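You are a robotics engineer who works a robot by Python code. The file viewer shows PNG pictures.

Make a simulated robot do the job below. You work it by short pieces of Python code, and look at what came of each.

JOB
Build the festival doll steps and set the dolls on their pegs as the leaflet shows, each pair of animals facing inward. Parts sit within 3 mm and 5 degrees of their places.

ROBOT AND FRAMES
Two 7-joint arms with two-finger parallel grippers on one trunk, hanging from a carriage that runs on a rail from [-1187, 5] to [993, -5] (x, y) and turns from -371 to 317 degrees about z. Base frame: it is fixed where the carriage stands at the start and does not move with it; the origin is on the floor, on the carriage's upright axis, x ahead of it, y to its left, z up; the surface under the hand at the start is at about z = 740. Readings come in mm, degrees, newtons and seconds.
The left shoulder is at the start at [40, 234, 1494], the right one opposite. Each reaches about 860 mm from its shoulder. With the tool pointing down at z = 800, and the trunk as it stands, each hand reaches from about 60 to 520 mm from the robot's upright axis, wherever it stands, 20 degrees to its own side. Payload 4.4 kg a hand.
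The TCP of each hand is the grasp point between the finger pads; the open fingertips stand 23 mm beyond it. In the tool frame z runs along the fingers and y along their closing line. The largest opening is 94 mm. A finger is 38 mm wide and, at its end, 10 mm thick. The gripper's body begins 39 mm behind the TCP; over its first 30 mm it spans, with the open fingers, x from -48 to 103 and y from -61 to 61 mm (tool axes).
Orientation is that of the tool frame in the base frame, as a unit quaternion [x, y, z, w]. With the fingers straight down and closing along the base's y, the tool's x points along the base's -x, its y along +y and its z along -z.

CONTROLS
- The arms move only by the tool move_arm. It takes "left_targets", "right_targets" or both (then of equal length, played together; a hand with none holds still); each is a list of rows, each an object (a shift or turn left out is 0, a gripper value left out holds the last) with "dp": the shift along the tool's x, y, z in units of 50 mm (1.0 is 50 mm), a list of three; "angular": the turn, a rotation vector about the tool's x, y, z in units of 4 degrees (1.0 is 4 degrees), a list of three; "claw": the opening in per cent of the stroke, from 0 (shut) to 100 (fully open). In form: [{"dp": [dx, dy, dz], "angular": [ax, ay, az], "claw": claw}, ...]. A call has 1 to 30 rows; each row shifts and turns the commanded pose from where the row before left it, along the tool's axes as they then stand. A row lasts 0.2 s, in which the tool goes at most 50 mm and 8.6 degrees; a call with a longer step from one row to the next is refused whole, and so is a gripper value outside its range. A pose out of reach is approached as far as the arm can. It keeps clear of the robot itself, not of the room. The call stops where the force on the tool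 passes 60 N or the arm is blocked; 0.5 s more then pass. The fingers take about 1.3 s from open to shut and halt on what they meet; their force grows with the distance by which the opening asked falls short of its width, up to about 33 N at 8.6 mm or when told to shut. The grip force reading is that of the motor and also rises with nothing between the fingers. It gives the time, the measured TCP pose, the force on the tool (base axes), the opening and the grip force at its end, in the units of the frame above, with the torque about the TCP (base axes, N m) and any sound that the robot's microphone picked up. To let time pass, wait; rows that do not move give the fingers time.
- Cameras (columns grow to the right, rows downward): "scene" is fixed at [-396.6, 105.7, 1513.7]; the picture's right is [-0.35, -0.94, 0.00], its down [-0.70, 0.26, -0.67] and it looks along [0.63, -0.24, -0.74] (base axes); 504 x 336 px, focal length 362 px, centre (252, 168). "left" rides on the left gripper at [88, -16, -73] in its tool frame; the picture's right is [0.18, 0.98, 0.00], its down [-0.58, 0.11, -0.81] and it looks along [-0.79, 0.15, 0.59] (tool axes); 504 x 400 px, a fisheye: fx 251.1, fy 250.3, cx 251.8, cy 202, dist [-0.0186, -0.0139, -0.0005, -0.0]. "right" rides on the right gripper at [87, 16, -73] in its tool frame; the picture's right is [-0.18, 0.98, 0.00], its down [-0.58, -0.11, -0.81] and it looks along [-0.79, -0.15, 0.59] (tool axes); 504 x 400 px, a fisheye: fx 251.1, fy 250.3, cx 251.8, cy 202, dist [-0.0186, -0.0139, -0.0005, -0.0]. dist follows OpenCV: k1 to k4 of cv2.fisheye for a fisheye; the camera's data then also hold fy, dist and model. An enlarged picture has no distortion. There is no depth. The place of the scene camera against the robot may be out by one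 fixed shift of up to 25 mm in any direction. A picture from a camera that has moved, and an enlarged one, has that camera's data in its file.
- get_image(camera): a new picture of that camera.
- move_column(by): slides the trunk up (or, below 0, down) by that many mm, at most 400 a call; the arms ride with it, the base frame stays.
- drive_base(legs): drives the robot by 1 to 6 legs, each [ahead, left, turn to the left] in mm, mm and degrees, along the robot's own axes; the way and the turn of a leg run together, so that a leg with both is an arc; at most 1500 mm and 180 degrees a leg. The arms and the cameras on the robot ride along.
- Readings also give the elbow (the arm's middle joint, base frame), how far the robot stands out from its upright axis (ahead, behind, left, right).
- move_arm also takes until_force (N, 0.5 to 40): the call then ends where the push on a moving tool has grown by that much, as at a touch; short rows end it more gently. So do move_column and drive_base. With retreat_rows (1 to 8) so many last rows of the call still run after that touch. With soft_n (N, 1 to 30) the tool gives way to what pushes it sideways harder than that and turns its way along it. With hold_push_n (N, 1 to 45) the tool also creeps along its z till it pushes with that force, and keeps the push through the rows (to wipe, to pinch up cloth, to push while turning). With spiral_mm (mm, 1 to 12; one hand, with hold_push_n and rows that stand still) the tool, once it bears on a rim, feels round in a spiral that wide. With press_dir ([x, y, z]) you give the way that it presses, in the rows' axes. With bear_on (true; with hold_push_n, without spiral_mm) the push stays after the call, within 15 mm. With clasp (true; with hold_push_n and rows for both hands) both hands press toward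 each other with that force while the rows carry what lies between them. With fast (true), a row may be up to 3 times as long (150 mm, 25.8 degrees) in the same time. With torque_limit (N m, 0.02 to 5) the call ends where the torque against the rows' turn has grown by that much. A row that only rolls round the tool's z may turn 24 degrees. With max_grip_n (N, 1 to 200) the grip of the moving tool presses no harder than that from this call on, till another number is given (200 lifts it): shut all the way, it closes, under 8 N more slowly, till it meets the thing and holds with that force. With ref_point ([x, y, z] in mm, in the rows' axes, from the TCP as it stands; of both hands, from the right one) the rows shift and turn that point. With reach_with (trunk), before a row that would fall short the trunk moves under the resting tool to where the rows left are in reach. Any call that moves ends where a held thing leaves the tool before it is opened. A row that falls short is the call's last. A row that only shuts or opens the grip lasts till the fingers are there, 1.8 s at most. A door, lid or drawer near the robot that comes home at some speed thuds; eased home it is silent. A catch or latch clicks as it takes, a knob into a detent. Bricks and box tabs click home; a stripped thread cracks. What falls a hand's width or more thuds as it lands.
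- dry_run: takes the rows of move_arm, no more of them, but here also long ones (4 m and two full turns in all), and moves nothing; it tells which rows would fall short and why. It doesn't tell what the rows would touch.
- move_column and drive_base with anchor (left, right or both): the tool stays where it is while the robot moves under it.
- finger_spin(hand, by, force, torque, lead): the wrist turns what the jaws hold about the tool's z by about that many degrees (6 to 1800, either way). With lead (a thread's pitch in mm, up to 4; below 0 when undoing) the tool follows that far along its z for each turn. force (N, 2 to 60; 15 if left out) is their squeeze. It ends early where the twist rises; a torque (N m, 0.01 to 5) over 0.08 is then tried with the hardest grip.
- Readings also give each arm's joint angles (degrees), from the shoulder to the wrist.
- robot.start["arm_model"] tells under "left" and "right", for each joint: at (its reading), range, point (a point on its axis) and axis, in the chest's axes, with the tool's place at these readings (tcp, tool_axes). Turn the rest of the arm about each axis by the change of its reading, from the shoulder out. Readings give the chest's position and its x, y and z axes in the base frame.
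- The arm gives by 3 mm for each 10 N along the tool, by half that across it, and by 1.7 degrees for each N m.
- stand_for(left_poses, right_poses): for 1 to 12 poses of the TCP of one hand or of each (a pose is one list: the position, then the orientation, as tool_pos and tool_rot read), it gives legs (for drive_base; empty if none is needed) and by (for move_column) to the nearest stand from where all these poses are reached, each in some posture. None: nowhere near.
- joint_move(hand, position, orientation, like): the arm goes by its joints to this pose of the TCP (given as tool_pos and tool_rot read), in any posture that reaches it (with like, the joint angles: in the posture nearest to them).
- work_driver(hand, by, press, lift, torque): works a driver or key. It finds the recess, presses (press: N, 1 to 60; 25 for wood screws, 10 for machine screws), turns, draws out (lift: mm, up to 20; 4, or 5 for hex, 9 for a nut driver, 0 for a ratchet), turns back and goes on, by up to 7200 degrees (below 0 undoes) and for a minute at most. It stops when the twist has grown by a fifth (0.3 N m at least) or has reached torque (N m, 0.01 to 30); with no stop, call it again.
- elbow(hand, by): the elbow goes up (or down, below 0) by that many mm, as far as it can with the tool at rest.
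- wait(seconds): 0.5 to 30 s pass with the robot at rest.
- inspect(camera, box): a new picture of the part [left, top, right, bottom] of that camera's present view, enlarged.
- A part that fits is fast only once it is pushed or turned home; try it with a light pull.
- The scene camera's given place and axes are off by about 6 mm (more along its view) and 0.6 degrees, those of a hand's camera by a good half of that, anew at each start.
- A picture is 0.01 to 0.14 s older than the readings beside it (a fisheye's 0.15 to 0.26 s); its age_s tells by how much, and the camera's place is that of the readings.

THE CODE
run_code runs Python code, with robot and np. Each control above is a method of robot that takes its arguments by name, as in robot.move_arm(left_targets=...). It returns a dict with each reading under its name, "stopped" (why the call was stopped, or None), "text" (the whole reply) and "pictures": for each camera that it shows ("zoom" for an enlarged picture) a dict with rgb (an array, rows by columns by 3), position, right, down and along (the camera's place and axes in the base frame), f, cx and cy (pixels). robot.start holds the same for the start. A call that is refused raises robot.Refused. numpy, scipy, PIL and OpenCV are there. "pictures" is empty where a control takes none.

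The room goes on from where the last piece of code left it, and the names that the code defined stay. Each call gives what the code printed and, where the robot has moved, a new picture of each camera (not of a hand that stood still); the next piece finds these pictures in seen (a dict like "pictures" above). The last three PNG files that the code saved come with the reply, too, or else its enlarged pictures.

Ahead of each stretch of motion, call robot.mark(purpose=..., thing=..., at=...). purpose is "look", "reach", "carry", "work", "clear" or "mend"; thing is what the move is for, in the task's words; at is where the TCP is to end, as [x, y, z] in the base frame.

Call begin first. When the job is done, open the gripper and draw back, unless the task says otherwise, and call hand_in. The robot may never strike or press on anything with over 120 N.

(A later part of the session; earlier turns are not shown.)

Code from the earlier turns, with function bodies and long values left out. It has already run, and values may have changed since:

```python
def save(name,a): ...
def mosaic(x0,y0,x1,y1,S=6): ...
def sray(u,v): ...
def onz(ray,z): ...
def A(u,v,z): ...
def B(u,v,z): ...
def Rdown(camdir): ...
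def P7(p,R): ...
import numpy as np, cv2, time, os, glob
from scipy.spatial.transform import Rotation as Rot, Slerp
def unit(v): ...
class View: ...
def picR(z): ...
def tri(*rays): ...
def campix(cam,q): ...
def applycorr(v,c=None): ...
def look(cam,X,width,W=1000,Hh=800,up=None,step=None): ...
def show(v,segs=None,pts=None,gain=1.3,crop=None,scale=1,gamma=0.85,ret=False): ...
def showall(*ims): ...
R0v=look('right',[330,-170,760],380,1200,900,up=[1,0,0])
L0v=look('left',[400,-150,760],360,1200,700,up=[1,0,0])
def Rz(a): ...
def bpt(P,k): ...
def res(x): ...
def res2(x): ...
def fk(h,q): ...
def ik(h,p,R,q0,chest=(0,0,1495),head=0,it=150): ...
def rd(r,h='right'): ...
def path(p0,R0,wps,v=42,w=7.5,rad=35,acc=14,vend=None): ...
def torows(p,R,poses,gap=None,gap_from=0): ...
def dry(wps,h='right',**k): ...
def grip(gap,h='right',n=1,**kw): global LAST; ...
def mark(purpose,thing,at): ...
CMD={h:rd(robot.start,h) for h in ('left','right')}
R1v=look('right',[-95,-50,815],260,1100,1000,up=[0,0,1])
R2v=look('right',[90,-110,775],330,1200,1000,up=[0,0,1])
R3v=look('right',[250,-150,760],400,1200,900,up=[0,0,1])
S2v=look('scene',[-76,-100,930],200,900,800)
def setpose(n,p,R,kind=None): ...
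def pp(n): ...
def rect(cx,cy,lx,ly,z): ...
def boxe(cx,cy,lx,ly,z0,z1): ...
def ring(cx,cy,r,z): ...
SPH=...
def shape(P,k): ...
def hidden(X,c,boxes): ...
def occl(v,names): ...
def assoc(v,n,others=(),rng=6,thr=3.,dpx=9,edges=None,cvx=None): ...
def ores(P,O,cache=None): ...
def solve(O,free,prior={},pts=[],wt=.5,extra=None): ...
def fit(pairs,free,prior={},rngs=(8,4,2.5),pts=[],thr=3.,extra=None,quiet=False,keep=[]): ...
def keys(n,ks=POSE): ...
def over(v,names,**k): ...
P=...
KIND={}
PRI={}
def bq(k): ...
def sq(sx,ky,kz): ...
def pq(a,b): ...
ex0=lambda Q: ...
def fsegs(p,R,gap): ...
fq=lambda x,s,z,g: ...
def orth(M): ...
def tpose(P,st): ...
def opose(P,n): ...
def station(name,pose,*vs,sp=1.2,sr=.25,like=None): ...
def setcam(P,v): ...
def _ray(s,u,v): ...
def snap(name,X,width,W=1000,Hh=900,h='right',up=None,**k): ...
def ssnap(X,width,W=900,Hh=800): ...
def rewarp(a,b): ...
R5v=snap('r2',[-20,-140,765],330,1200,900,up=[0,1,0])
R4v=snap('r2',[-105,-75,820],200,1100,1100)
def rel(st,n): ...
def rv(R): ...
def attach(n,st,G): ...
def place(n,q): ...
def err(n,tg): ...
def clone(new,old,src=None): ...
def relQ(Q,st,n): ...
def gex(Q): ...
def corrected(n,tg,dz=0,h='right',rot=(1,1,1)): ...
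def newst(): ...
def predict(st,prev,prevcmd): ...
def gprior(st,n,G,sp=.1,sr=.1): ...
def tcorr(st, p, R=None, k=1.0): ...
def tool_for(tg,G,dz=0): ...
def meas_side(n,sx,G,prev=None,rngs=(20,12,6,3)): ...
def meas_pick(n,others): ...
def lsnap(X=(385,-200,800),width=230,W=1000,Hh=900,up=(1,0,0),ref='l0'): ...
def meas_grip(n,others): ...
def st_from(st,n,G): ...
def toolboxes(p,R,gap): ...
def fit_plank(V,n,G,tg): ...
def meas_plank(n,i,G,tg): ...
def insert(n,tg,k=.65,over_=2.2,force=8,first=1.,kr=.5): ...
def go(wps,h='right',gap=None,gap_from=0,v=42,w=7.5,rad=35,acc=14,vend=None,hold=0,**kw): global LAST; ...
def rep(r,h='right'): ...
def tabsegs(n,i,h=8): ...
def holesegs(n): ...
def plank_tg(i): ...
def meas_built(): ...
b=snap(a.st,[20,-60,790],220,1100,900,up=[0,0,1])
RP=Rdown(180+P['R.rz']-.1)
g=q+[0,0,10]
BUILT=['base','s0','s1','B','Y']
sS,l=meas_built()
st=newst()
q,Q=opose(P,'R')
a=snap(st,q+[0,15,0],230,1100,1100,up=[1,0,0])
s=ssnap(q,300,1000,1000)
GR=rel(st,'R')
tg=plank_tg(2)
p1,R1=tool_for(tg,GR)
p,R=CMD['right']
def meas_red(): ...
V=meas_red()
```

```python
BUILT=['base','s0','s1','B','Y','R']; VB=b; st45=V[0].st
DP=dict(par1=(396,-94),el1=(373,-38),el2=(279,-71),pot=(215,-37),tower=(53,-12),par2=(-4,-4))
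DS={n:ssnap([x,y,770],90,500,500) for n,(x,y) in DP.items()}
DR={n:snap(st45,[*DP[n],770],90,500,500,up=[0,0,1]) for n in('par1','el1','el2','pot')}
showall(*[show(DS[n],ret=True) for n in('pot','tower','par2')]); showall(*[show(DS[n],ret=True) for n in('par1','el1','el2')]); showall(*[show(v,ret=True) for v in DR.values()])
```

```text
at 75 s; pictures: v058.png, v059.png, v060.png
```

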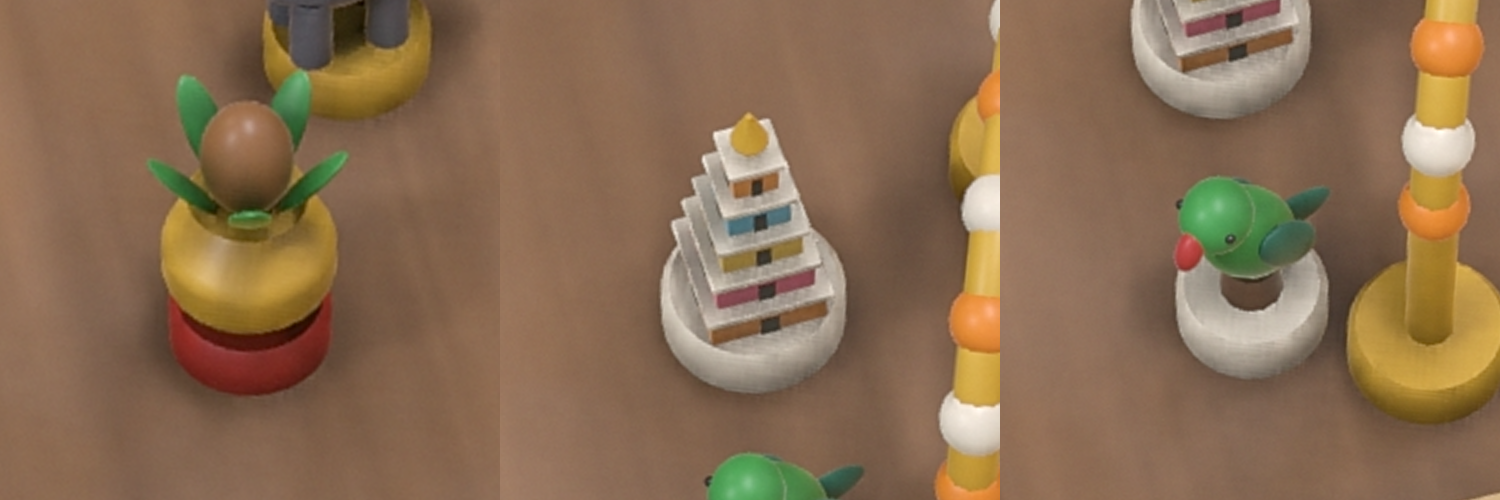

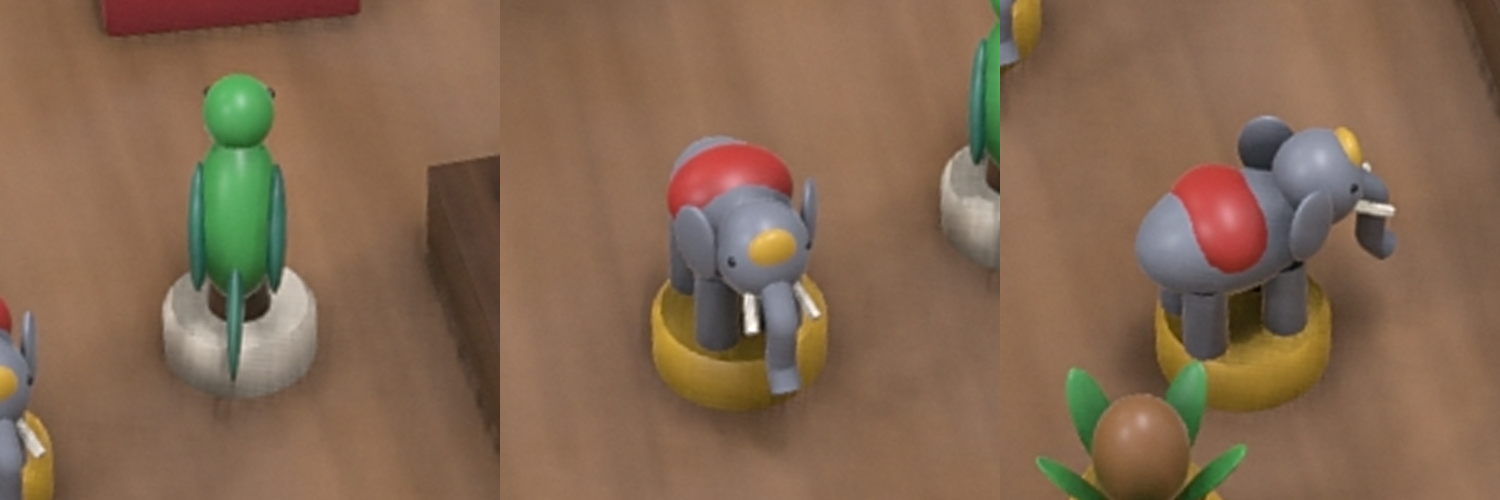

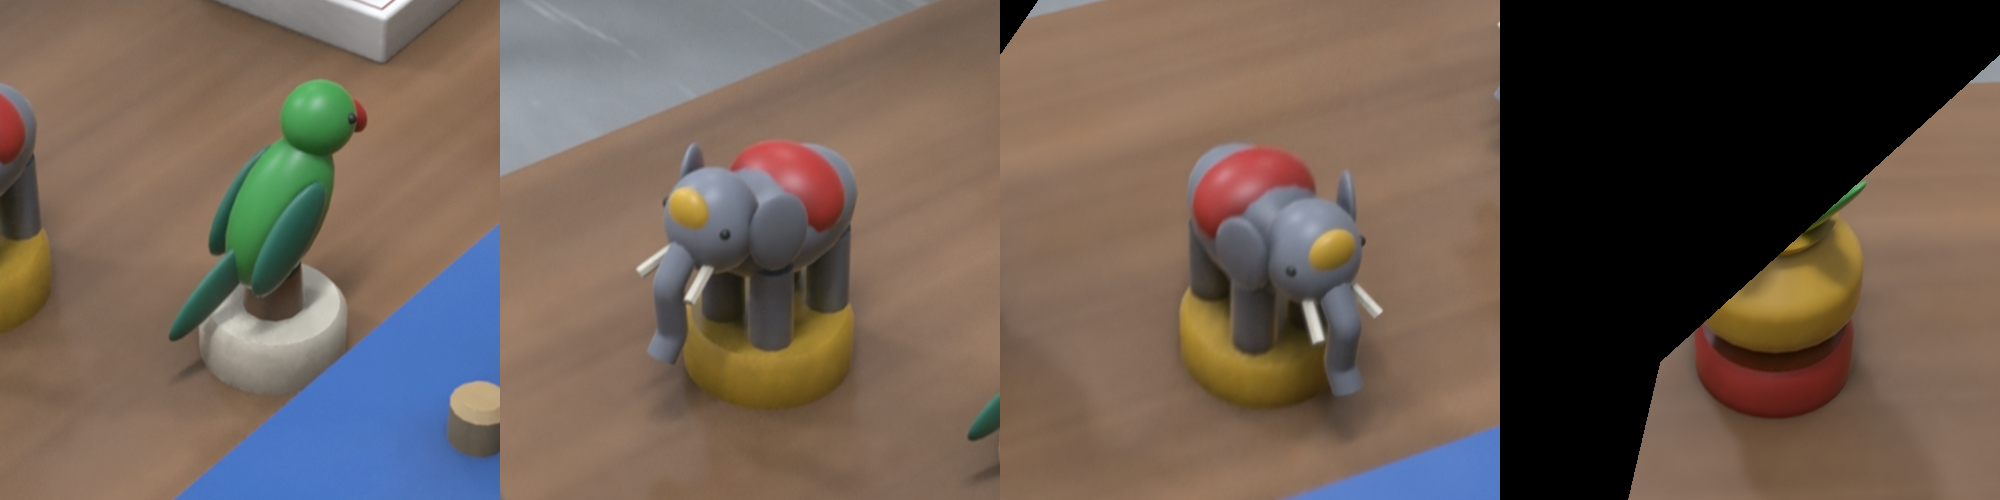

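```python
for v in list(DS.values())+list(DR.values())+[R2v,R3v,R5v,VB,R1v,R4v]: setcam(P,v)
def T2(v1,a,v2,b):
    X,e=tri(v1.ray(*a),v2.ray(*b)); return np.r_[X,e[0]]
for n,L in dict(par1=dict(head=((239,111),(318,118)),tail=((233,381),(171,340)),eye=((272,94),(352,118)),base=((240,329),(273,328)),wing=((278,227),(289,239))),
  el2=dict(head=((318,173),(315,248)),fore=((348,146),(332,249)),eye=((354,188),(290,271)),trunk=((381,250),(347,386)),rear=((311,225),(241,253)),lear=((266,143),(346,203)),base=((243,335),(262,334))),
  el1=dict(head=((263,246),(212,217)),fore=((272,247),(189,208)),base=((240,338),(269,336)))).items():
    for k,(a,b) in L.items(): print(n,k,T2(DS[n],a,DR[n],b))
for k,(a,b) in dict(coco=((247,156),(196,428)),belly=((249,256),(212,498)),base=((250,322),(222,540)),l1=((184,75),(184,384)),l2=((303,70),(247,391)),l3=((347,153),(240,431)),l5=((148,160),(132,416))).items(): print('pot',k,T2(DS['pot'],a,R3v,b))
for k,(a,b) in dict(tip=((250,113),(461,279)),base=((254,305),(469,498)),topc=((283,165),(467,332)),topl=((224,178),(433,321))).items(): print('tower',k,T2(DS['tower'],a,VB,b))
for k,(a,b) in dict(head=((215,214),(217,426)),tail=((329,188),(389,562)),base=((252,305),(289,598)),beak=((187,252),(180,438))).items(): print('par2',k,T2(DS['par2'],a,VB,b))
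```

```text
par1 head [413.14 -96.   788.82   0.06]
par1 tail [382.6  -87.11 751.84   0.04]
par1 eye [ 414.32 -102.42  790.81    0.16]
par1 base [404.65 -93.47 743.32   0.13]
par1 wing [400.37 -99.96 771.05   0.09]
el2 head [285.65 -85.17 779.68   0.01]
el2 fore [285.96 -90.89 784.82   0.08]
el2 eye [278.7  -90.08 781.58   0.03]
el2 trunk [287.14 -97.19 755.     0.38]
el2 rear [273.77 -80.9  779.25   0.07]
el2 lear [294.99 -77.77 780.14   0.07]
el2 base [282.93 -70.1  742.97   0.14]
el1 head [364.53 -38.54 779.28   0.03]
el1 fore [359.03 -39.27 784.02   0.  ]
el1 base [379.49 -36.24 743.01   0.65]
pot coco [220.36 -37.41 788.74   0.48]
pot belly [220.05 -37.41 761.56   0.28]
pot base [219.6  -37.39 743.91   0.26]
pot l1 [236.94 -29.37 794.03   0.72]
pot l2 [233.35 -50.54 794.35   0.51]
pot l3 [213.1  -54.07 793.4    0.51]
pot l5 [218.82 -19.13 793.7    0.7 ]
tower tip [ 57.25 -13.13 806.27   0.37]
tower base [ 56.63 -13.07 743.31   0.06]
tower topc [ 52.5  -17.88 795.01   0.3 ]
tower topl [ 52.29  -7.27 795.57   0.02]
par2 head [ -6.99   3.06 789.3    0.3 ]
par2 tail [ 12.86 -22.91 752.68   0.44]
par2 base [ -2.34  -4.28 744.04   0.15]
par2 beak [-11.79   9.37 786.8    0.25]
at 75 s; pictures: none, as the robot has not moved
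```

```python
p,R=tpose(P,st45)
SH=ssnap(p+[-20,0,70],260,900,900); RH=snap(st45,p+R@[28,0,-35],150,900,700,up=[0,0,1])
def gsegs(pose,bx):
    p,R=pose; return [np.array(e)@R.T+p for (l,u) in bx for e in boxe((l[0]+u[0])/2,(l[1]+u[1])/2,u[0]-l[0],u[1]-l[1],l[2],u[2])]
bx=[((-28,-52,-80),(28,52,-39)),((-48,-18,-85),(-28,18,-50))]
showall(over(SH,[],segs=gsegs((p,R),bx),ret=True),over(S2v,[],segs=gsegs(tpose(P,'r1'),bx),ret=True)); over(RH,[],segs=gsegs((p,R),bx)+fsegs(p,R,46))
```

```text
at 75 s; pictures: v061.png, v062.png
```

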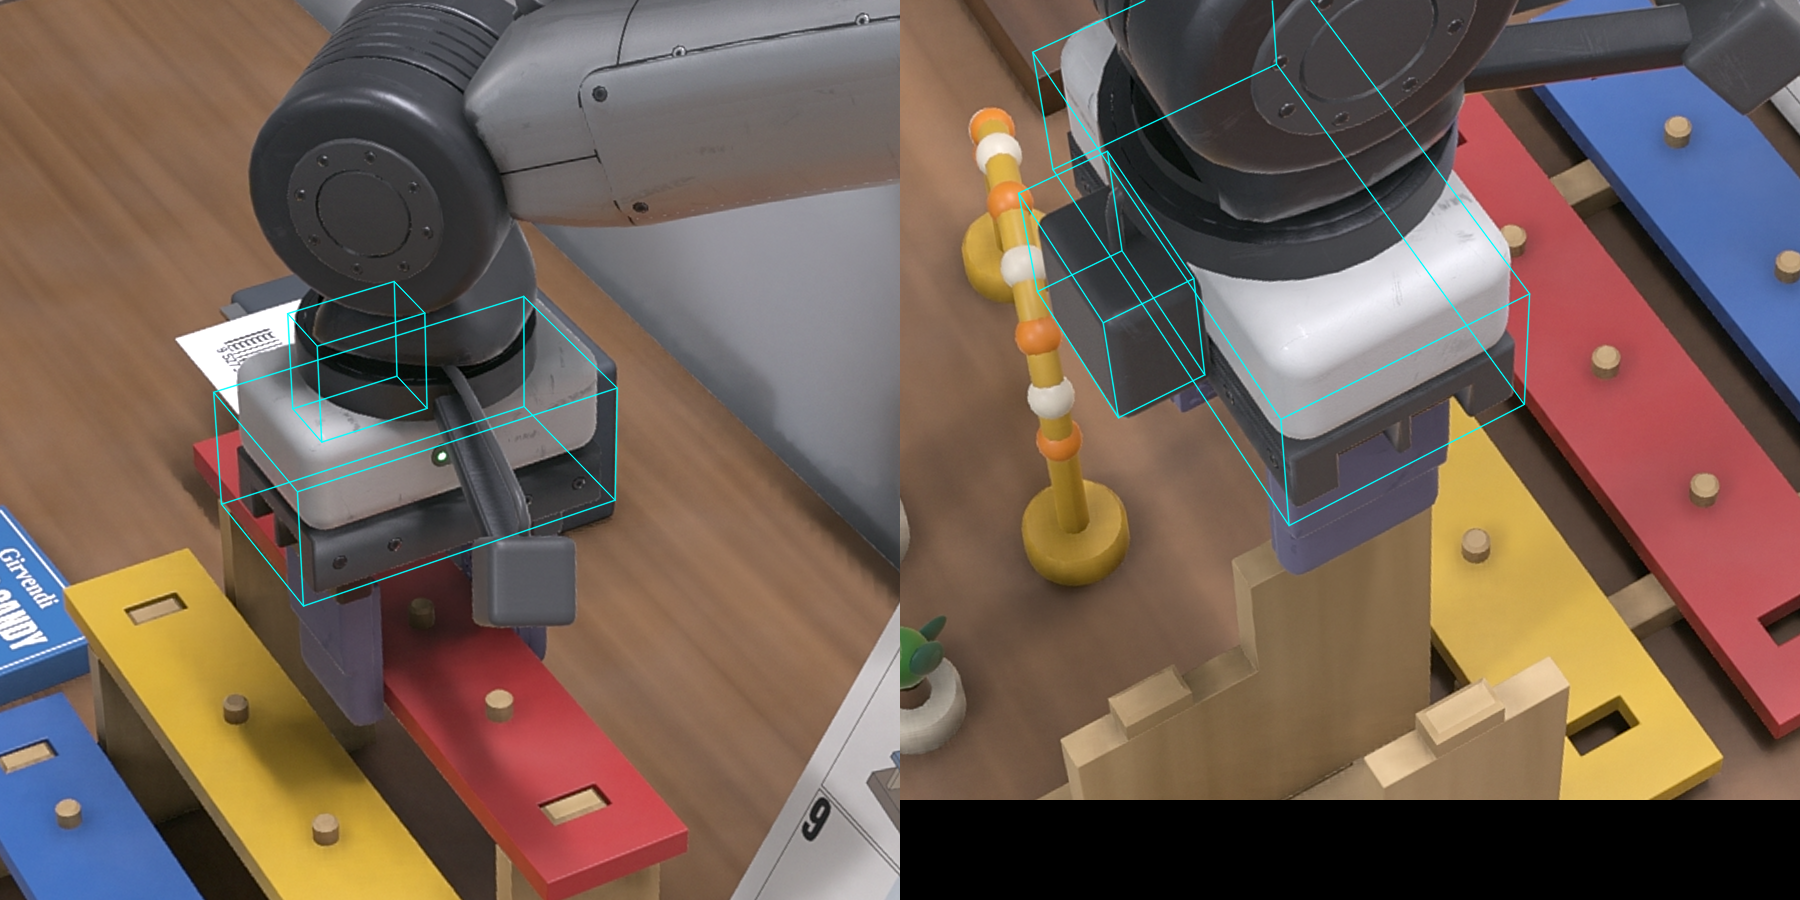

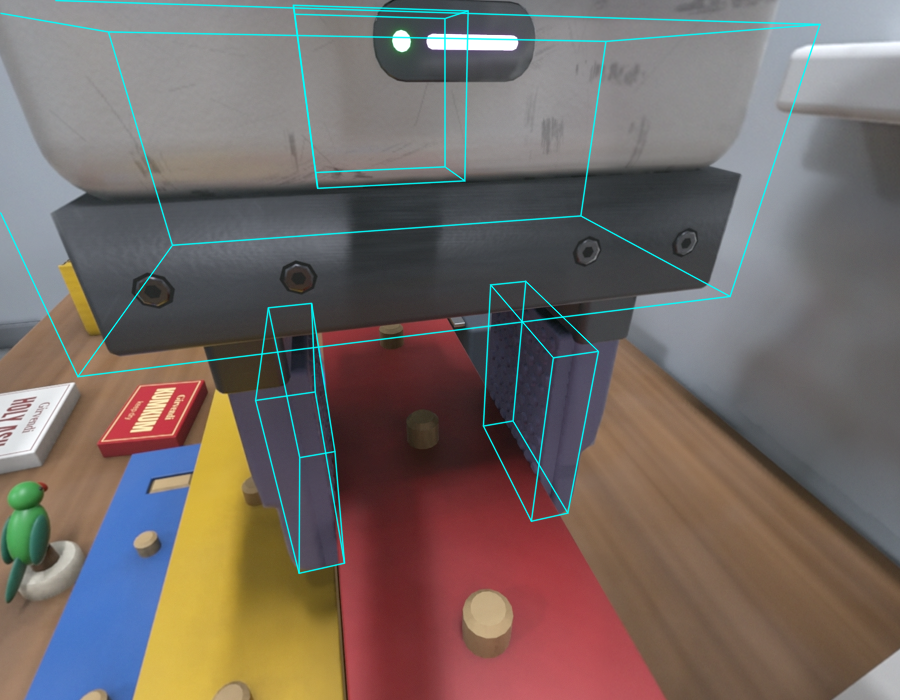

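```python
def Ry(a): return Rot.from_euler('y',a,degrees=True).as_matrix()
def Rx(a): return Rot.from_euler('x',a,degrees=True).as_matrix()
def ell(c,s,R=np.eye(3)): return (SPH*s)@R.T+c
def foot(r,h,x=0): return np.vstack([ring(x,0,r-.3,0),ring(x,0,r,.5),ring(x,0,r,h-1.2),ring(x,0,r-1,h)])
P.update(fh=11.,pot_r=15.,pot_br=16.,pot_z0=20.,pot_z1=27.,pot_cz=50.7,pot_cr=8.3,pot_ch=10.5,par_r=14.,par_hx=8.8,par_hz=51.,par_hr=6.5,par_bx=0.5,par_bz=34.,par_br=7.5,par_bl=16.,par_ba=30.,par_wx=-2.,par_wy=7.3,par_wz=33.,par_wa=35.,
 el_r=16.,el_hx=15.,el_hz=41.5,el_hr=8.5,el_bx=-2.,el_bz=35.,el_bl=18.5,el_bw=11.,el_bh=10.5,el_kx=-5.,el_kz=38.,el_kl=8.,el_kw=11.5,el_kh=8.5,tw_r=17.,ar_r=15.,ar_z=50.,ar_br=6.,ar_R=50.,tw_w0=24.,tw_dw=3.4,tw_z0=20.,tw_dz=9.3)
def shape2(P,k):
    E=[];Bx=[];Cv=[]
    if k=='pot':
        Cv=[foot(P['pot_r'],P['fh']),np.vstack([ring(0,0,P['pot_br'],P['pot_z0']),ring(0,0,P['pot_br'],P['pot_z1'])]),ell([0,0,P['pot_cz']],[P['pot_cr'],P['pot_cr'],P['pot_ch']])]
    if k=='parrot':
        Cv=[foot(P['par_r'],P['fh']),ell([P['par_hx'],0,P['par_hz']],P['par_hr']),ell([P['par_bx'],0,P['par_bz']],[P['par_br'],P['par_br'],P['par_bl']],Ry(P['par_ba']))]
        Cv+=[ell([P['par_wx'],s*P['par_wy'],P['par_wz']],[P['par_ww'],P['par_wt'],P['par_wl']],Ry(P['par_wa'])) for s in(-1,1)]+[ell([P['par_tx'],0,P['par_tz']],[3.,1.4,P['par_tl']],Ry(P['par_ta'])),ell([P['par_kx'],0,P['par_kz']],[3.3,2.3,2.6],Ry(35))]
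    if k=='elephant':
        Cv=[foot(P['el_r'],P['fh']),ell([P['el_hx'],0,P['el_hz']],P['el_hr']),ell([P['el_bx'],0,P['el_bz']],[P['el_bl'],P['el_bw'],P['el_bh']]),ell([P['el_kx'],0,P['el_kz']],[P['el_kl'],P['el_kw'],P['el_kh']])]
        Cv+=[ell([P['el_ex'],s*P['el_ey'],P['el_ez']],[5,1.2,7],Rz(-s*P['el_ea'])) for s in(-1,1)]+[ell([P['el_fx'],0,P['el_fz']],[1.5,4.2,3.3],Ry(-40))]
    if k=='tower':
        Cv=[foot(P['tw_r'],P['fh'])]
        for i in range(5):
            w=P['tw_w0']-i*P['tw_dw']; z=P['tw_z0']+i*P['tw_dz']; E+=rect(0,0,w,w,z); Bx+=[((-w/2,-w/2,z-1.5),(w/2,w/2,z)),((-w/2+1.3,-w/2+1.3,0),(w/2-1.3,w/2-1.3,z))]
        Bx.append(((-3.5,-3.5,0),(3.5,3.5,66)))
    if k=='arch':
        Cv=[foot(P['ar_r'],P['fh'],s*50) for s in(-1,1)]+[ell([50*np.cos(a),0,P['ar_z']+P['ar_R']*np.sin(a)],P['ar_br']) for a in np.linspace(0,np.pi,9)]
        Bx=[((s*50-4.5,-4.5,8),(s*50+4.5,4.5,46)) for s in(-1,1)]
    return np.array(E,float),Bx,Cv
P.update(par_ww=5.,par_wt=1.7,par_wl=12.,par_tx=-15.,par_tz=21.,par_tl=11.,par_ta=48.,par_kx=16.,par_kz=49.,el_ex=9.5,el_ey=10.7,el_ez=41.7,el_ea=20.,el_fx=20.8,el_fz=46.5)
TZ=738.
setpose('pot',[219.8,-37.4,TZ],169,'pot'); setpose('par1',[404.6,-93.5,TZ],-16.3,'parrot'); setpose('par2',[-1.8,-4.3,TZ],127.4,'parrot'); setpose('el1',[379.5,-36.3,TZ],188.5,'elephant'); setpose('el2',[283,-70.1,TZ],-80.5,'elephant'); setpose('tower',[57,-13.1,TZ],1,'tower')
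SA=ssnap([35,-55,780],200,700,900); setcam(P,SA); print(VB.onz(331,668,749),VB.onz(693,508,749))
setpose('arch',(VB.onz(331,668,749)+VB.onz(693,508,749))/2-[0,0,11],-22,'arch')
# surface clouds for clearance checks
def boxpts(l,u,d=2.):
    g=[np.linspace(a,b,max(2,int((b-a)/d)+1)) for a,b in zip(l,u)]; X=np.stack(np.meshgrid(*g,indexing='ij'),-1); m=np.ones(X.shape[:3],bool); m[1:-1,1:-1,1:-1]=False; return X[m]
def cloudk(k):
    E,Bx,Cv=shape(P,k); L=[boxpts(*b,d=2.5 if k!='base' else 6) for b in Bx]+[c[::9] for c in Cv]
    if k=='pot': L+=[ell([14*np.cos(a),14*np.sin(a),49],[1,3.5,9],Rz(np.degrees(a))@Ry(32))[::15] for a in np.radians(72*np.arange(5))]
    if k=='elephant': L+=[ell([26,0,z],3)[::40] for z in(17,22,28,34)]+[ell([28,s*5,32],1.5)[::100] for s in(-1,1)]
    if k=='arch': L+=[ell([50*np.cos(a),0,50+50*np.sin(a)],4.5)[::40] for a in np.linspace(0,np.pi,40)]
    return np.vstack(L)
def cloud(n,pose=None):
    p,R=pose or opose(P,n); return cloudk(KIND[n])@R.T+p
TG=dict(pot=('R',0,180),arch=('R',0,0),par1=('Y',-32,0),par2=('Y',32,180),el1=('B',58,180),el2=('B',-58,0),tower=('B',0,0))
def doll_tg(n):
    pl,x,a=TG[n]; p,R=place(pl,[x,0,0]); return p,Rz(P[pl+'.rz']+a)
def gparts(gap):
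    g=gap/2; b=dict(body=((-26,-50,-87),(26,50,-39)),back=((-48,-18,-82),(-26,18,-50)),ring=((-37,-37,-125),(37,37,-85)),wrist=((-50,-50,-202),(50,50,-122)),cam=((76,-2,-101),(116,36,-58)),arm=((26,0,-108),(85,25,-78)))
    for s in(-1,1):
        for t,z,nm in((10,23,'tip'),(14,8.5,'fin')): b[nm+str(s)]=((-19,min(s*g,s*(g+t)),-39),(19,max(s*g,s*(g+t)),z))
    return b
def clear(pose,gap,env,detail=False):
    p,R=pose; out=[]
    for n,X in env.items():
        o=(X-p)@R
        for k,(l,u) in gparts(gap).items():
            q=np.maximum(np.array(l)-o,o-np.array(u)); d=np.linalg.norm(np.maximum(q,0),axis=1)+np.minimum(q.max(1),0); out.append((round(float(d.min()),1),n,k))
    out.sort(); return out[:4] if detail else out[0][0]
def grasp(c,th,u,w,psi=0,phi=0,flip=False):
    # tool pose in doll frame: point c lies at (u,0,w) in the tool; camera toward the doll's +x, hand leaning to -x by th
    R=Rx(phi)@Rz(psi)@Ry(-th)@Rdown(180 if flip else 0); return np.array(c,float)-R@[u,0,w],R
def comp(a,b): return a[0]+a[1]@b[0],a[1]@b[1]
def envfor(placed,around=None):
    e={n:cloud(n) for n in ['B','Y','R','s0','s1']}; e.update({n:cloud(n,doll_tg(n)) for n in placed}); return e
env=envfor(['pot','arch','par1'])
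for th in (0,30,40,45,50,55,60,70,80):
    best=max((clear(comp(doll_tg('par2'),grasp([-2,0,33],th,u,w)),23,env),u,w) for u in(-12,-6,0,6,12) for w in (17,))
    print('parrot',th,best,clear(comp(doll_tg('par2'),grasp([-2,0,33],th,*best[1:])),23,env,True))
env=envfor(['pot','arch','par1','par2'])
for th in (0,20,30,40,45,50,55,60):
    best=max((clear(comp(doll_tg('el1'),grasp([-3,0,36],th,u,w)),27,env),u,w) for u in(-12,-6,0,6,12) for w in (17,))
    print('el',th,best,clear(comp(doll_tg('el1'),grasp([-3,0,36],th,*best[1:])),27,env,True))
```

```text
[-17.84 -33.13 749.  ] [ 76.86 -71.13 749.  ]
parrot 0 (-6.0, 12, 17) [(-6.0, 'arch', 'body'), (1.3, 'R', 'fin-1'), (4.3, 'pot', 'body'), (5.2, 'R', 'tip-1')]
parrot 30 (-3.2, 12, 17) [(-3.2, 'arch', 'body'), (1.2, 'R', 'fin-1'), (5.2, 'R', 'tip-1'), (9.4, 'arch', 'fin-1')]
parrot 40 (1.2, 12, 17) [(1.2, 'R', 'fin-1'), (4.9, 'arch', 'body'), (5.2, 'R', 'tip-1'), (8.6, 'Y', 'tip-1')]
parrot 45 (1.2, 12, 17) [(1.2, 'R', 'fin-1'), (3.4, 'R', 'body'), (5.2, 'R', 'tip-1'), (5.5, 's0', 'body')]
parrot 50 (1.3, 0, 17) [(1.3, 'R', 'fin-1'), (4.9, 'arch', 'body'), (5.3, 'R', 'tip-1'), (6.8, 'R', 'body')]
parrot 55 (1.3, -6, 17) [(1.3, 'R', 'fin-1'), (5.3, 'R', 'tip-1'), (5.7, 'arch', 'body'), (6.5, 'R', 'body')]
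parrot 60 (1.3, -6, 17) [(1.3, 'R', 'body'), (1.3, 'R', 'fin-1'), (3.3, 's0', 'body'), (5.3, 'R', 'tip-1')]
parrot 70 (-2.1, -12, 17) [(-2.1, 'R', 'body'), (-0.7, 's0', 'body'), (1.2, 'R', 'fin-1'), (5.2, 'R', 'tip-1')]
parrot 80 (-11.3, -12, 17) [(-11.3, 'R', 'body'), (-7.9, 's0', 'body'), (1.2, 'R', 'fin-1'), (2.6, 's0', 'fin-1')]
el 0 (2.4, 12, 17) [(2.4, 'Y', 'fin-1'), (3.4, 's0', 'tip-1'), (4.0, 'Y', 'tip-1'), (11.1, 's0', 'fin-1')]
el 20 (0.3, -12, 17) [(0.3, 'Y', 'fin-1'), (4.0, 'Y', 'tip-1'), (9.9, 'par2', 'fin-1'), (13.2, 'par2', 'tip-1')]
el 30 (-0.0, 6, 17) [(-0.0, 'Y', 'fin-1'), (2.4, 's0', 'fin-1'), (4.0, 'Y', 'tip-1'), (4.2, 's0', 'tip-1')]
el 40 (-0.0, 0, 17) [(-0.0, 'Y', 'fin-1'), (4.0, 'Y', 'tip-1'), (5.8, 's0', 'fin-1'), (6.7, 's0', 'tip-1')]
el 45 (-0.0, 0, 17) [(-0.0, 'Y', 'fin-1'), (4.0, 'Y', 'tip-1'), (4.2, 's0', 'fin-1'), (5.4, 's0', 'tip-1')]
el 50 (-0.0, 0, 17) [(-0.0, 'Y', 'fin-1'), (2.4, 's0', 'fin-1'), (4.0, 'Y', 'tip-1'), (4.2, 's0', 'tip-1')]
el 55 (-0.0, 0, 17) [(-0.0, 'Y', 'fin-1'), (0.4, 's0', 'fin-1'), (3.4, 's0', 'tip-1'), (4.0, 'Y', 'tip-1')]
el 60 (-0.0, -6, 17) [(-0.0, 'Y', 'fin-1'), (4.0, 'Y', 'tip-1'), (4.3, 's0', 'fin-1'), (4.9, 'Y', 'body')]
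at 75 s; pictures: 917_zoom.png, 918_zoom.png, 919_zoom.png
```

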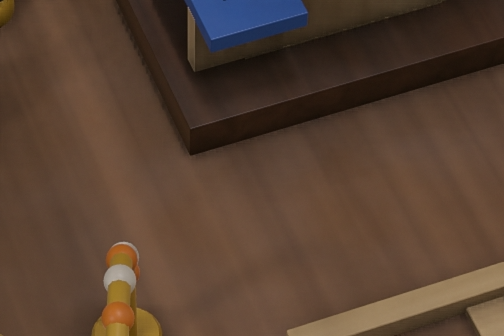

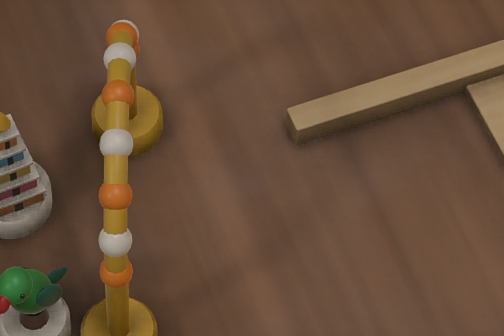

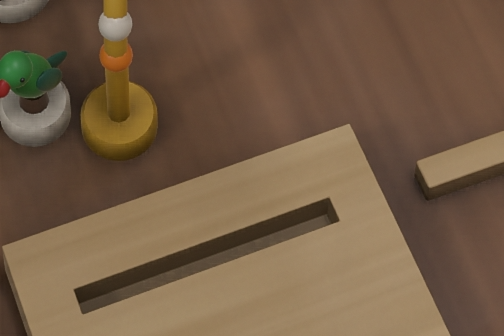

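```python
for k in list(P):
    if k.split('_')[0] in('pot','par','el','tw','ar') and '.' not in k or k=='fh': PRI[k]=(P[k],8 if k in('par_ba','par_wa','par_ta','el_ea') else 1.5)
for n in TG: PRI[n+'.z']=(738,.4)
XY=['x','y','z','rz']
O=fit([(DS['par1'],['par1']),(DR['par1'],['par1'],['B']),(L0v,['par1']),(R0v,['par1']),(DS['par2'],['par2']),(R4v,['par2']),(R5v,['par2']),(R1v,['par2'])],keys('par1',XY)+keys('par2',XY)+[k for k in P if k.startswith('par_')]+['fh'],PRI,rngs=(8,6,4,3,2.5),thr=5)
O=fit([(DS['el1'],['el1']),(DR['el1'],['el1']),(R0v,['el1','el2']),(DS['el2'],['el2']),(DR['el2'],['el2']),(R3v,['el1','el2'])],keys('el1',XY)+keys('el2',XY)+[k for k in P if k.startswith('el_')],PRI,rngs=(8,6,4,3,2.5),thr=5)
O=fit([(DS['pot'],['pot']),(DR['pot'],['pot']),(R3v,['pot'])],keys('pot',XY[:3])+[k for k in P if k.startswith('pot_')],PRI,rngs=(8,6,4,3,2.5),thr=5)
O=fit([(SA,['arch']),(VB,['arch'])],keys('arch',XY)+[k for k in P if k.startswith('ar_')],PRI,rngs=(15,8,4,3,2.5),thr=5)
O=fit([(DS['tower'],['tower']),(VB,['tower']),(R2v,['tower'])],keys('tower',XY)+[k for k in P if k.startswith('tw_')],PRI,rngs=(5,4,3,2.5),thr=5)
showall(over(DR['par1'],['par1'],ret=True),over(DS['par2'],['par2'],ret=True),over(DR['el2'],['el2'],ret=True),over(DS['el2'],['el2'],ret=True))
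showall(over(DS['pot'],['pot'],ret=True),over(DS['tower'],['tower'],ret=True),over(VB,['arch','tower'],crop=(150,130,750,780),ret=True))
```

```text
par1.x=404.27(0.10) par1.y=-93.42(0.05) par1.z=737.82(0.23) par1.rz=-16.27(0.23) par2.x=-1.55(0.10) par2.y=-4.45(0.07) par2.z=738.60(0.23) par2.rz=127.60(0.33) par_r=13.94(0.07) par_hx=8.94(0.12) par_hz=51.28(0.24) par_hr=6.74(0.05) par_bx=0.79(0.13) par_bz=33.30(0.25) par_br=8.34(0.07) par_bl=15.71(0.18) par_ba=26.67(1.07) par_wx=-1.98(0.11) par_wy=6.97(0.05) par_wz=32.94(0.23) par_wa=33.68(0.74) par_ww=4.85(0.13) par_wt=1.80(0.16) par_wl=11.74(0.06) par_tx=-14.69(0.16) par_tz=20.54(0.27) par_tl=10.20(0.12) par_ta=51.66(1.30) par_kx=16.49(0.17) par_kz=47.71(0.32) fh=12.30(0.37)
  fit [('par1', 206, 0.41), ('par1', 205, 0.67), ('par1', 156, 0.8), ('par1', 81, 1.53), ('par2', 165, 0.63), ('par2', 110, 1.22), ('par2', 78, 0.46), ('par2', 92, 0.96)]
el1.x=379.87(0.10) el1.y=-36.14(0.05) el1.z=738.05(0.12) el1.rz=-171.81(0.22) el2.x=283.01(0.05) el2.y=-69.69(0.08) el2.z=738.43(0.11) el2.rz=-82.37(0.24) el_r=15.62(0.05) el_hx=15.40(0.14) el_hz=41.03(0.16) el_hr=8.68(0.05) el_bx=-1.88(0.15) el_bz=33.59(0.16) el_bl=17.80(0.13) el_bw=11.14(0.13) el_bh=11.10(0.19) el_kx=-3.62(0.15) el_kz=37.41(0.15) el_kl=9.39(0.23) el_kw=11.50(0.07) el_kh=7.75(0.21) el_ex=9.53(0.12) el_ey=11.17(0.09) el_ez=41.11(0.15) el_ea=18.80(1.72) el_fx=21.58(0.15) el_fz=46.34(0.17)
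  fit [('el1', 194, 0.57), ('el1', 215, 0.76), ('el1', 75, 1.13), ('el2', 113, 1.19), ('el2', 180, 0.72), ('el2', 190, 0.35), ('el1', 126, 0.86), ('el2', 125, 0.67)]
pot.x=220.05(0.07) pot.y=-37.43(0.05) pot.z=738.62(0.18) pot_r=14.60(0.08) pot_br=15.59(0.10) pot_z0=20.02(0.26) pot_z1=28.38(0.35) pot_cz=51.27(0.22) pot_cr=8.52(0.11) pot_ch=11.52(0.26)
  fit [('pot', 170, 0.49), ('pot', 78, 0.68), ('pot', 81, 0.53)]
arch.x=28.65(0.09) arch.y=-52.31(0.06) arch.z=738.34(0.15) arch.rz=-21.75(0.10) ar_r=14.69(0.06) ar_z=51.73(0.26) ar_br=6.32(0.05) ar_R=47.69(0.28)
  fit [('arch', 212, 0.73), ('arch', 153, 0.75)]
tower.x=56.97(0.11) tower.y=-13.05(0.04) tower.z=738.42(0.19) tower.rz=3.42(0.42) tw_r=16.88(0.06) tw_w0=24.47(0.15) tw_dw=3.42(0.07) tw_z0=20.00(0.22) tw_dz=9.02(0.06)
  fit [('tower', 193, 0.71), ('tower', 89, 0.42), ('tower', 101, 0.83)]
at 75 s; pictures: v063.png, v064.png
```

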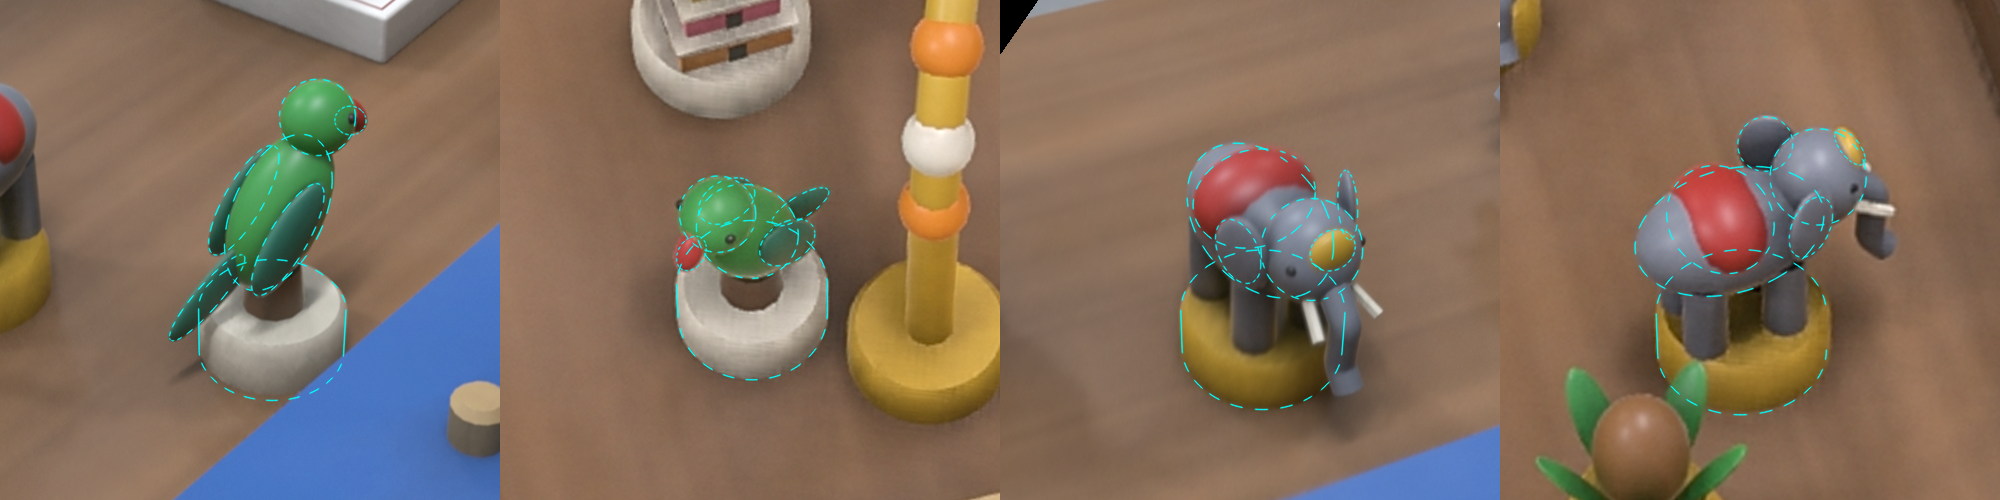

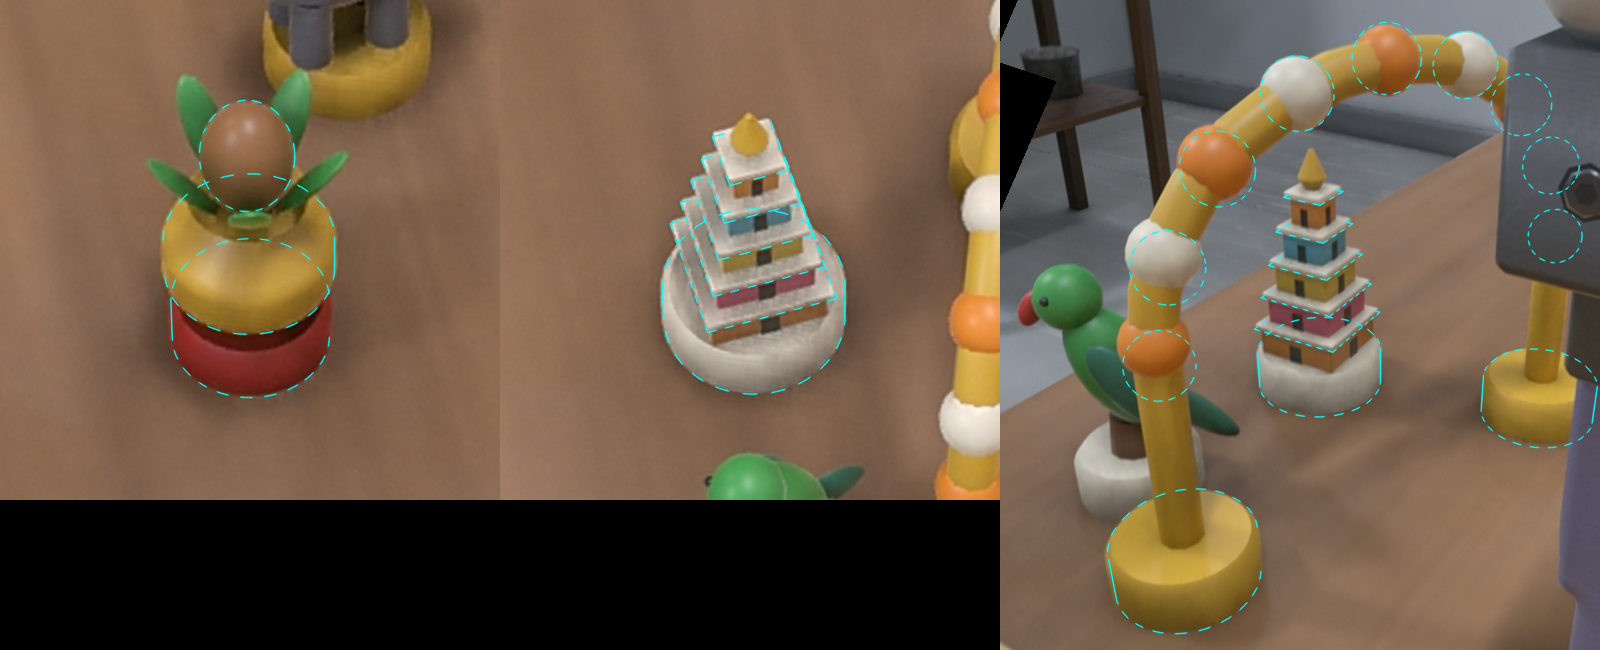

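```python
P.update(ar_z=56.,ar_R=44.); PRI['ar_z']=(56,3); PRI['ar_R']=(44,3)
O=fit([(SA,['arch']),(VB,['arch'])],keys('arch',XY)+[k for k in P if k.startswith('ar_')],PRI,rngs=(8,4,3,2.5),thr=5)
def near(env,c,r=260): return {n:X[np.linalg.norm(X-c,axis=1)<r] for n,X in env.items() if (np.linalg.norm(X-c,axis=1)<r).any()}
def tab(c): return boxpts((c[0]-40,c[1]-40,739),(c[0]+40,c[1]+40,739.1),3)
def clear2(pose,gap,env):
    p,R=pose; X=np.vstack(list(env.values())); o=(X-p)@R; d={}
    for k,(l,u) in gparts(gap).items():
        q=np.maximum(np.array(l)-o,o-np.array(u)); m=q.max(1); q=q[m<25]; d[k]=25 if len(q)==0 else (np.linalg.norm(np.maximum(q,0),axis=1)+np.minimum(q.max(1),0)).min()
    return min(v for k,v in d.items() if k[:3] not in('fin','tip')),min(v for k,v in d.items() if k[:3] in('fin','tip'))
pick1=near({**{n:cloud(n) for n in('el1','el2','B','base','s0')},'table':tab(pp('par1'))},pp('par1')[:3],200)
envP=near(envfor(['pot','arch']),np.array([291,-230,900]),170)
C=[-1,0,33]
for th in (35,40,45,50,55):
  for u in (-8,-4,0,4,8):
    pk=[clear2(comp(opose(P,'par1'),grasp(C,th,u,17,0,ph)),28,pick1)[0] for ph in(-4,0,4)]
    pl=[clear2(comp(comp(doll_tg('par2'),(np.zeros(3),Rx(ph))),grasp(C,th,u,17)),22,envP) for ph in(0,4,8)]
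    print(th,u,'pick(-4,0,4)',np.round(pk,1),'place(0,4,8)',np.round(pl,1).T.tolist())
```

```text
arch.x=28.52(0.07) arch.y=-52.24(0.06) arch.z=738.41(0.14) arch.rz=-21.63(0.09) ar_r=14.68(0.06) ar_z=57.08(0.19) ar_br=6.26(0.04) ar_R=41.95(0.20)
  fit [('arch', 242, 0.62), ('arch', 216, 0.79)]
35 -8 pick(-4,0,4) [16.4 18.1 14.2] place(0,4,8) [[-6.3, 0.5, 7.0], [1.8, 4.3, 6.7]]
35 -4 pick(-4,0,4) [13.6 16.5 14.2] place(0,4,8) [[-6.3, 0.5, 7.0], [1.8, 4.0, 6.5]]
35 0 pick(-4,0,4) [11.2 14.1 14.2] place(0,4,8) [[-5.3, 0.5, 7.0], [1.8, 4.0, 6.2]]
35 4 pick(-4,0,4) [ 9.4 12.2 14.2] place(0,4,8) [[-3.4, 0.5, 7.0], [1.8, 4.0, 6.1]]
35 8 pick(-4,0,4) [ 7.8 10.5 13.3] place(0,4,8) [[-1.7, 1.6, 7.1], [1.7, 4.0, 6.1]]
40 -8 pick(-4,0,4) [11.7 14.6 14.1] place(0,4,8) [[-5.7, 0.5, 7.0], [1.8, 4.2, 6.6]]
40 -4 pick(-4,0,4) [ 9.  11.8 14.1] place(0,4,8) [[-4.5, 0.5, 7.0], [1.8, 4.0, 6.2]]
40 0 pick(-4,0,4) [ 6.8  9.6 12.5] place(0,4,8) [[-2.5, 0.5, 7.0], [1.8, 4.0, 6.2]]
40 4 pick(-4,0,4) [ 4.9  7.6 10.4] place(0,4,8) [[-0.7, 2.2, 7.2], [1.8, 4.0, 6.1]]
40 8 pick(-4,0,4) [4.1 6.4 9. ] place(0,4,8) [[1.1, 2.8, 8.6], [1.7, 4.0, 6.1]]
45 -8 pick(-4,0,4) [ 7.1  9.9 12.9] place(0,4,8) [[-3.7, 0.5, 7.2], [1.8, 4.1, 6.5]]
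45 -4 pick(-4,0,4) [ 4.5  7.4 10.2] place(0,4,8) [[-1.3, 0.9, 7.2], [1.8, 4.0, 6.2]]
45 0 pick(-4,0,4) [2.3 5.1 7.9] place(0,4,8) [[0.2, 3.0, 7.7], [1.8, 4.0, 6.2]]
45 4 pick(-4,0,4) [1.4 3.5 6. ] place(0,4,8) [[2.6, 4.4, 9.1], [1.7, 4.0, 6.1]]
45 8 pick(-4,0,4) [1.4 3.4 5.5] place(0,4,8) [[5.4, 5.6, 9.9], [1.7, 4.0, 6.1]]
50 -8 pick(-4,0,4) [2.7 5.5 8.3] place(0,4,8) [[-0.2, 1.6, 8.1], [1.8, 4.0, 6.3]]
50 -4 pick(-4,0,4) [0.2 2.9 5.7] place(0,4,8) [[2.3, 3.9, 8.6], [1.8, 4.0, 6.2]]
50 0 pick(-4,0,4) [-1.   1.   3.4] place(0,4,8) [[4.8, 6.4, 10.1], [1.8, 4.0, 6.1]]
50 4 pick(-4,0,4) [-1.   0.8  2.7] place(0,4,8) [[3.7, 5.7, 7.8], [1.7, 4.0, 6.1]]
50 8 pick(-4,0,4) [-1.   0.8  0.5] place(0,4,8) [[0.7, 2.6, 4.8], [1.7, 4.0, 5.7]]
55 -8 pick(-4,0,4) [-1.1  1.2  4. ] place(0,4,8) [[4.9, 5.6, 10.0], [1.8, 4.0, 6.2]]
55 -4 pick(-4,0,4) [-2.7 -1.   1.2] place(0,4,8) [[4.9, 6.8, 9.0], [1.8, 4.0, 6.2]]
55 0 pick(-4,0,4) [-3.  -1.4  0.2] place(0,4,8) [[1.9, 3.7, 5.7], [1.7, 4.0, 6.1]]
55 4 pick(-4,0,4) [-3.  -2.4 -2.6] place(0,4,8) [[-0.7, 0.9, 2.6], [1.7, 4.0, 6.1]]
55 8 pick(-4,0,4) [-3.9 -4.1 -4.2] place(0,4,8) [[-3.2, -1.6, 0.1], [1.7, 4.0, 4.8]]
at 75 s; pictures: none, as the robot has not moved
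```

```python
GR_=dict(pot=grasp([0,0,24],35,4,16),arch=grasp([0,0,99],0,0,5),par1=grasp(C,45,4,19.5),par2=grasp(C,45,4,19.5),el1=grasp([-3,0,36],0,11,15),el2=grasp([-3,0,36],0,11,15),tower=grasp([0,0,19],0,0,15))
if P['arch.rz']<0: P['arch.rz']+=180
TG['arch']=('R',0,180)
order=['pot','arch','par2','par1','tower','el2','el1']; gp=dict(pot=(44,40),arch=(26,24),par1=(28,22),par2=(28,22),el1=(34,27),el2=(34,27),tower=(38,32))
P['tower.rz']=183.4; TG['tower']=('B',0,90)
def ikpath(q,A_,B_,chest):
    for p,R in path(*A_,[B_],v=60,w=15): q,e,el=ik('right',p,R,q,chest=chest,it=30)
    return q,e,el
for i,n in enumerate(order):
    e1={m:cloud(m) for m in order[i+1:]+['B','Y','R','base','s0','s1']}; e1['table']=tab(pp(n)); e2=envfor(order[:i])
    print(n,'pick',clear(comp(opose(P,n),GR_[n]),gp[n][0],e1,True)[:3],'\n    place',clear(comp(doll_tg(n),GR_[n]),gp[n][1],e2,True))
for bx_ in (0,180):
    q=LAST['right_joint angles']; cur=CMD['right']
    for n in order:
        for nm,T in(('pick',comp(opose(P,n),GR_[n])),('place',comp(doll_tg(n),GR_[n]))):
            q,e,el=ikpath(q,cur,T,(bx_,0,1495)); cur=T; print(bx_,n,nm,T[0].round(),q.round(),round(e,1),el.round())
```

```text
pot pick [(4.5, 'el2', 'back'), (4.6, 'table', 'tip-1'), (4.6, 'table', 'tip1')] 
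    place [(5.0, 'R', 'tip1'), (5.1, 'R', 'tip-1'), (16.9, 'R', 'fin1'), (17.0, 'R', 'fin-1')]
arch pick [(24.4, 'tower', 'tip1'), (33.2, 'tower', 'fin1'), (40.9, 'par2', 'tip1')] 
    place [(21.0, 'pot', 'tip-1'), (21.1, 'pot', 'tip1'), (34.6, 'pot', 'fin-1'), (34.6, 'pot', 'fin1')]
par2 pick [(2.5, 'tower', 'body'), (3.3, 'tower', 'fin1'), (6.7, 'tower', 'tip1')] 
    place [(1.7, 'R', 'fin-1'), (4.6, 'arch', 'body'), (5.7, 'R', 'tip-1'), (9.3, 'R', 'back')]
par1 pick [(4.8, 'el1', 'fin-1'), (6.0, 'el1', 'body'), (8.8, 'el1', 'tip-1')] 
    place [(1.9, 'R', 'fin1'), (4.7, 'arch', 'body'), (5.9, 'R', 'tip1'), (9.7, 'R', 'back')]
tower pick [(10.3, 'table', 'tip-1'), (10.3, 'table', 'tip1'), (24.8, 'table', 'fin-1')] 
    place [(-1.3, 'par1', 'back'), (0.3, 'par2', 'back'), (8.5, 'Y', 'fin-1'), (8.5, 'Y', 'fin1')]
el2 pick [(21.5, 'Y', 'cam'), (27.3, 'table', 'tip-1'), (27.3, 'table', 'tip1')] 
    place [(0.1, 'Y', 'fin1'), (3.5, 's1', 'tip1'), (4.0, 'Y', 'tip1'), (9.2, 's1', 'fin1')]
el1 pick [(26.9, 'table', 'tip-1'), (26.9, 'table', 'tip1'), (41.4, 'table', 'fin-1')] 
    place [(0.4, 'Y', 'fin-1'), (3.4, 's0', 'tip-1'), (4.0, 'Y', 'tip-1'), (9.1, 's0', 'fin-1')]
0 pot pick [232. -40. 773.] [ 13.  -0. -51.  41.  41. -76.  40.] 0.0 [ 145. -208. 1135.]
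0 pot place [ 304. -270.  924.] [ 20.  38. -58.  83.  62. -95.  37.] 0.0 [ 162. -441. 1206.]
0 arch pick [ 29. -52. 842.] [-14.  21. -73.  94.  -8. -70.  98.] 0.0 [ -38. -341. 1143.]
0 arch place [ 292. -270.  993.] [ 14.  54. -61. 116.  38. -75.  58.] 0.0 [ 112. -521. 1263.]
0 par2 pick [  9. -18. 783.] [-12.  16. -60.  69.  59. -46.  72.] 0.0 [ -20. -313. 1133.]
0 par2 place [ 342. -220.  891.] [ 33.  25. -73.  58.  75. -94.  31.] 0.0 [ 239. -364. 1204.]
0 par1 pick [387. -88. 782.] [  34.    3. -123.   46.   -4.  -59.  -42.] 0.0 [ 233. -225. 1173.]
0 par1 place [ 243. -220.  891.] [  33.   39. -123.  100.  -32.  -75.  -51.] 0.0 [ 194. -450. 1228.]
0 tower pick [ 57. -13. 772.] [-14.   8. -62.  72. -11. -59.  64.] 0.0 [ -39. -258. 1129.]
0 tower place [ 292. -170.  839.] [-10.   5. -17.  85.   2. -74. 108.] 0.0 [   2. -260. 1122.]
0 el2 pick [281. -56. 789.] [ 54. -23. 147.  75. -20. -13. 149.] 212.0 [ 307. -104. 1265.]
0 el2 place [ 220. -169.  856.] [ 60. -23. 147. 100. -13. -35.  52.] 159.4 [ 333. -104. 1299.]
0 el1 pick [394. -34. 789.] [ 50. -23. 143.  44.  45.  16. 172.] 105.2 [ 293. -106. 1249.]
0 el1 place [ 364. -170.  856.] [ 66. -23. 147.  80. 126.  21.  90.] 79.0 [ 349. -104. 1326.]
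180 pot pick [232. -40. 773.] [ -8.   8. -54.  65.  31. -73.  51.] 0.0 [ 185. -261. 1122.]
180 pot place [ 304. -270.  924.] [ -9.  44. -47. 106.  49. -92.  44.] 0.0 [ 198. -479. 1211.]
180 arch pick [ 29. -52. 842.] [-41.  15. -59.  86. -35. -56.  99.] 0.0 [ -12. -305. 1208.]
180 arch place [ 292. -270.  993.] [-24.  57. -47. 131.  14. -72.  64.] 0.0 [ 150. -536. 1282.]
180 par2 pick [  9. -18. 783.] [-30.  13. -55.  64.  51. -34.  62.] 0.0 [  50. -294. 1165.]
180 par2 place [ 342. -220.  891.] [  8.  36. -63.  89.  61. -92.  45.] 0.0 [ 281. -433. 1182.]
180 par1 pick [387. -88. 782.] [  22.    8. -123.   64.  -16.  -80.  -36.] 0.0 [ 344. -262. 1141.]
180 par1 place [ 243. -220.  891.] [  12.   39. -123.  100.  -48.  -88.  -49.] 0.0 [ 269. -449. 1191.]
180 tower pick [ 57. -13. 772.] [-29.   7. -65.  65. -31. -51.  81.] 0.0 [  49. -249. 1161.]
180 tower place [ 292. -170.  839.] [-33.  11. -22.  99.  -4. -64. 117.] 0.0 [  42. -296. 1170.]
180 el2 pick [281. -56. 789.] [-11. -23.  48. 115. -55. -70. 172.] 602.6 [ 173. -109. 1144.]
180 el2 place [ 220. -169.  856.] [-47. -22.  10. 104.  -9. -54. 163.] 0.0 [ -16. -101. 1235.]
180 el1 pick [394. -34. 789.] [ 65. -23. 147.  93.  28. -20. 172.] 388.4 [ 527. -104. 1323.]
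180 el1 place [ 364. -170.  856.] [ 77. -19. 147. 115.  13. -32. 172.] 383.0 [ 564. -127. 1389.]
at 75 s; pictures: none, as the robot has not moved
```

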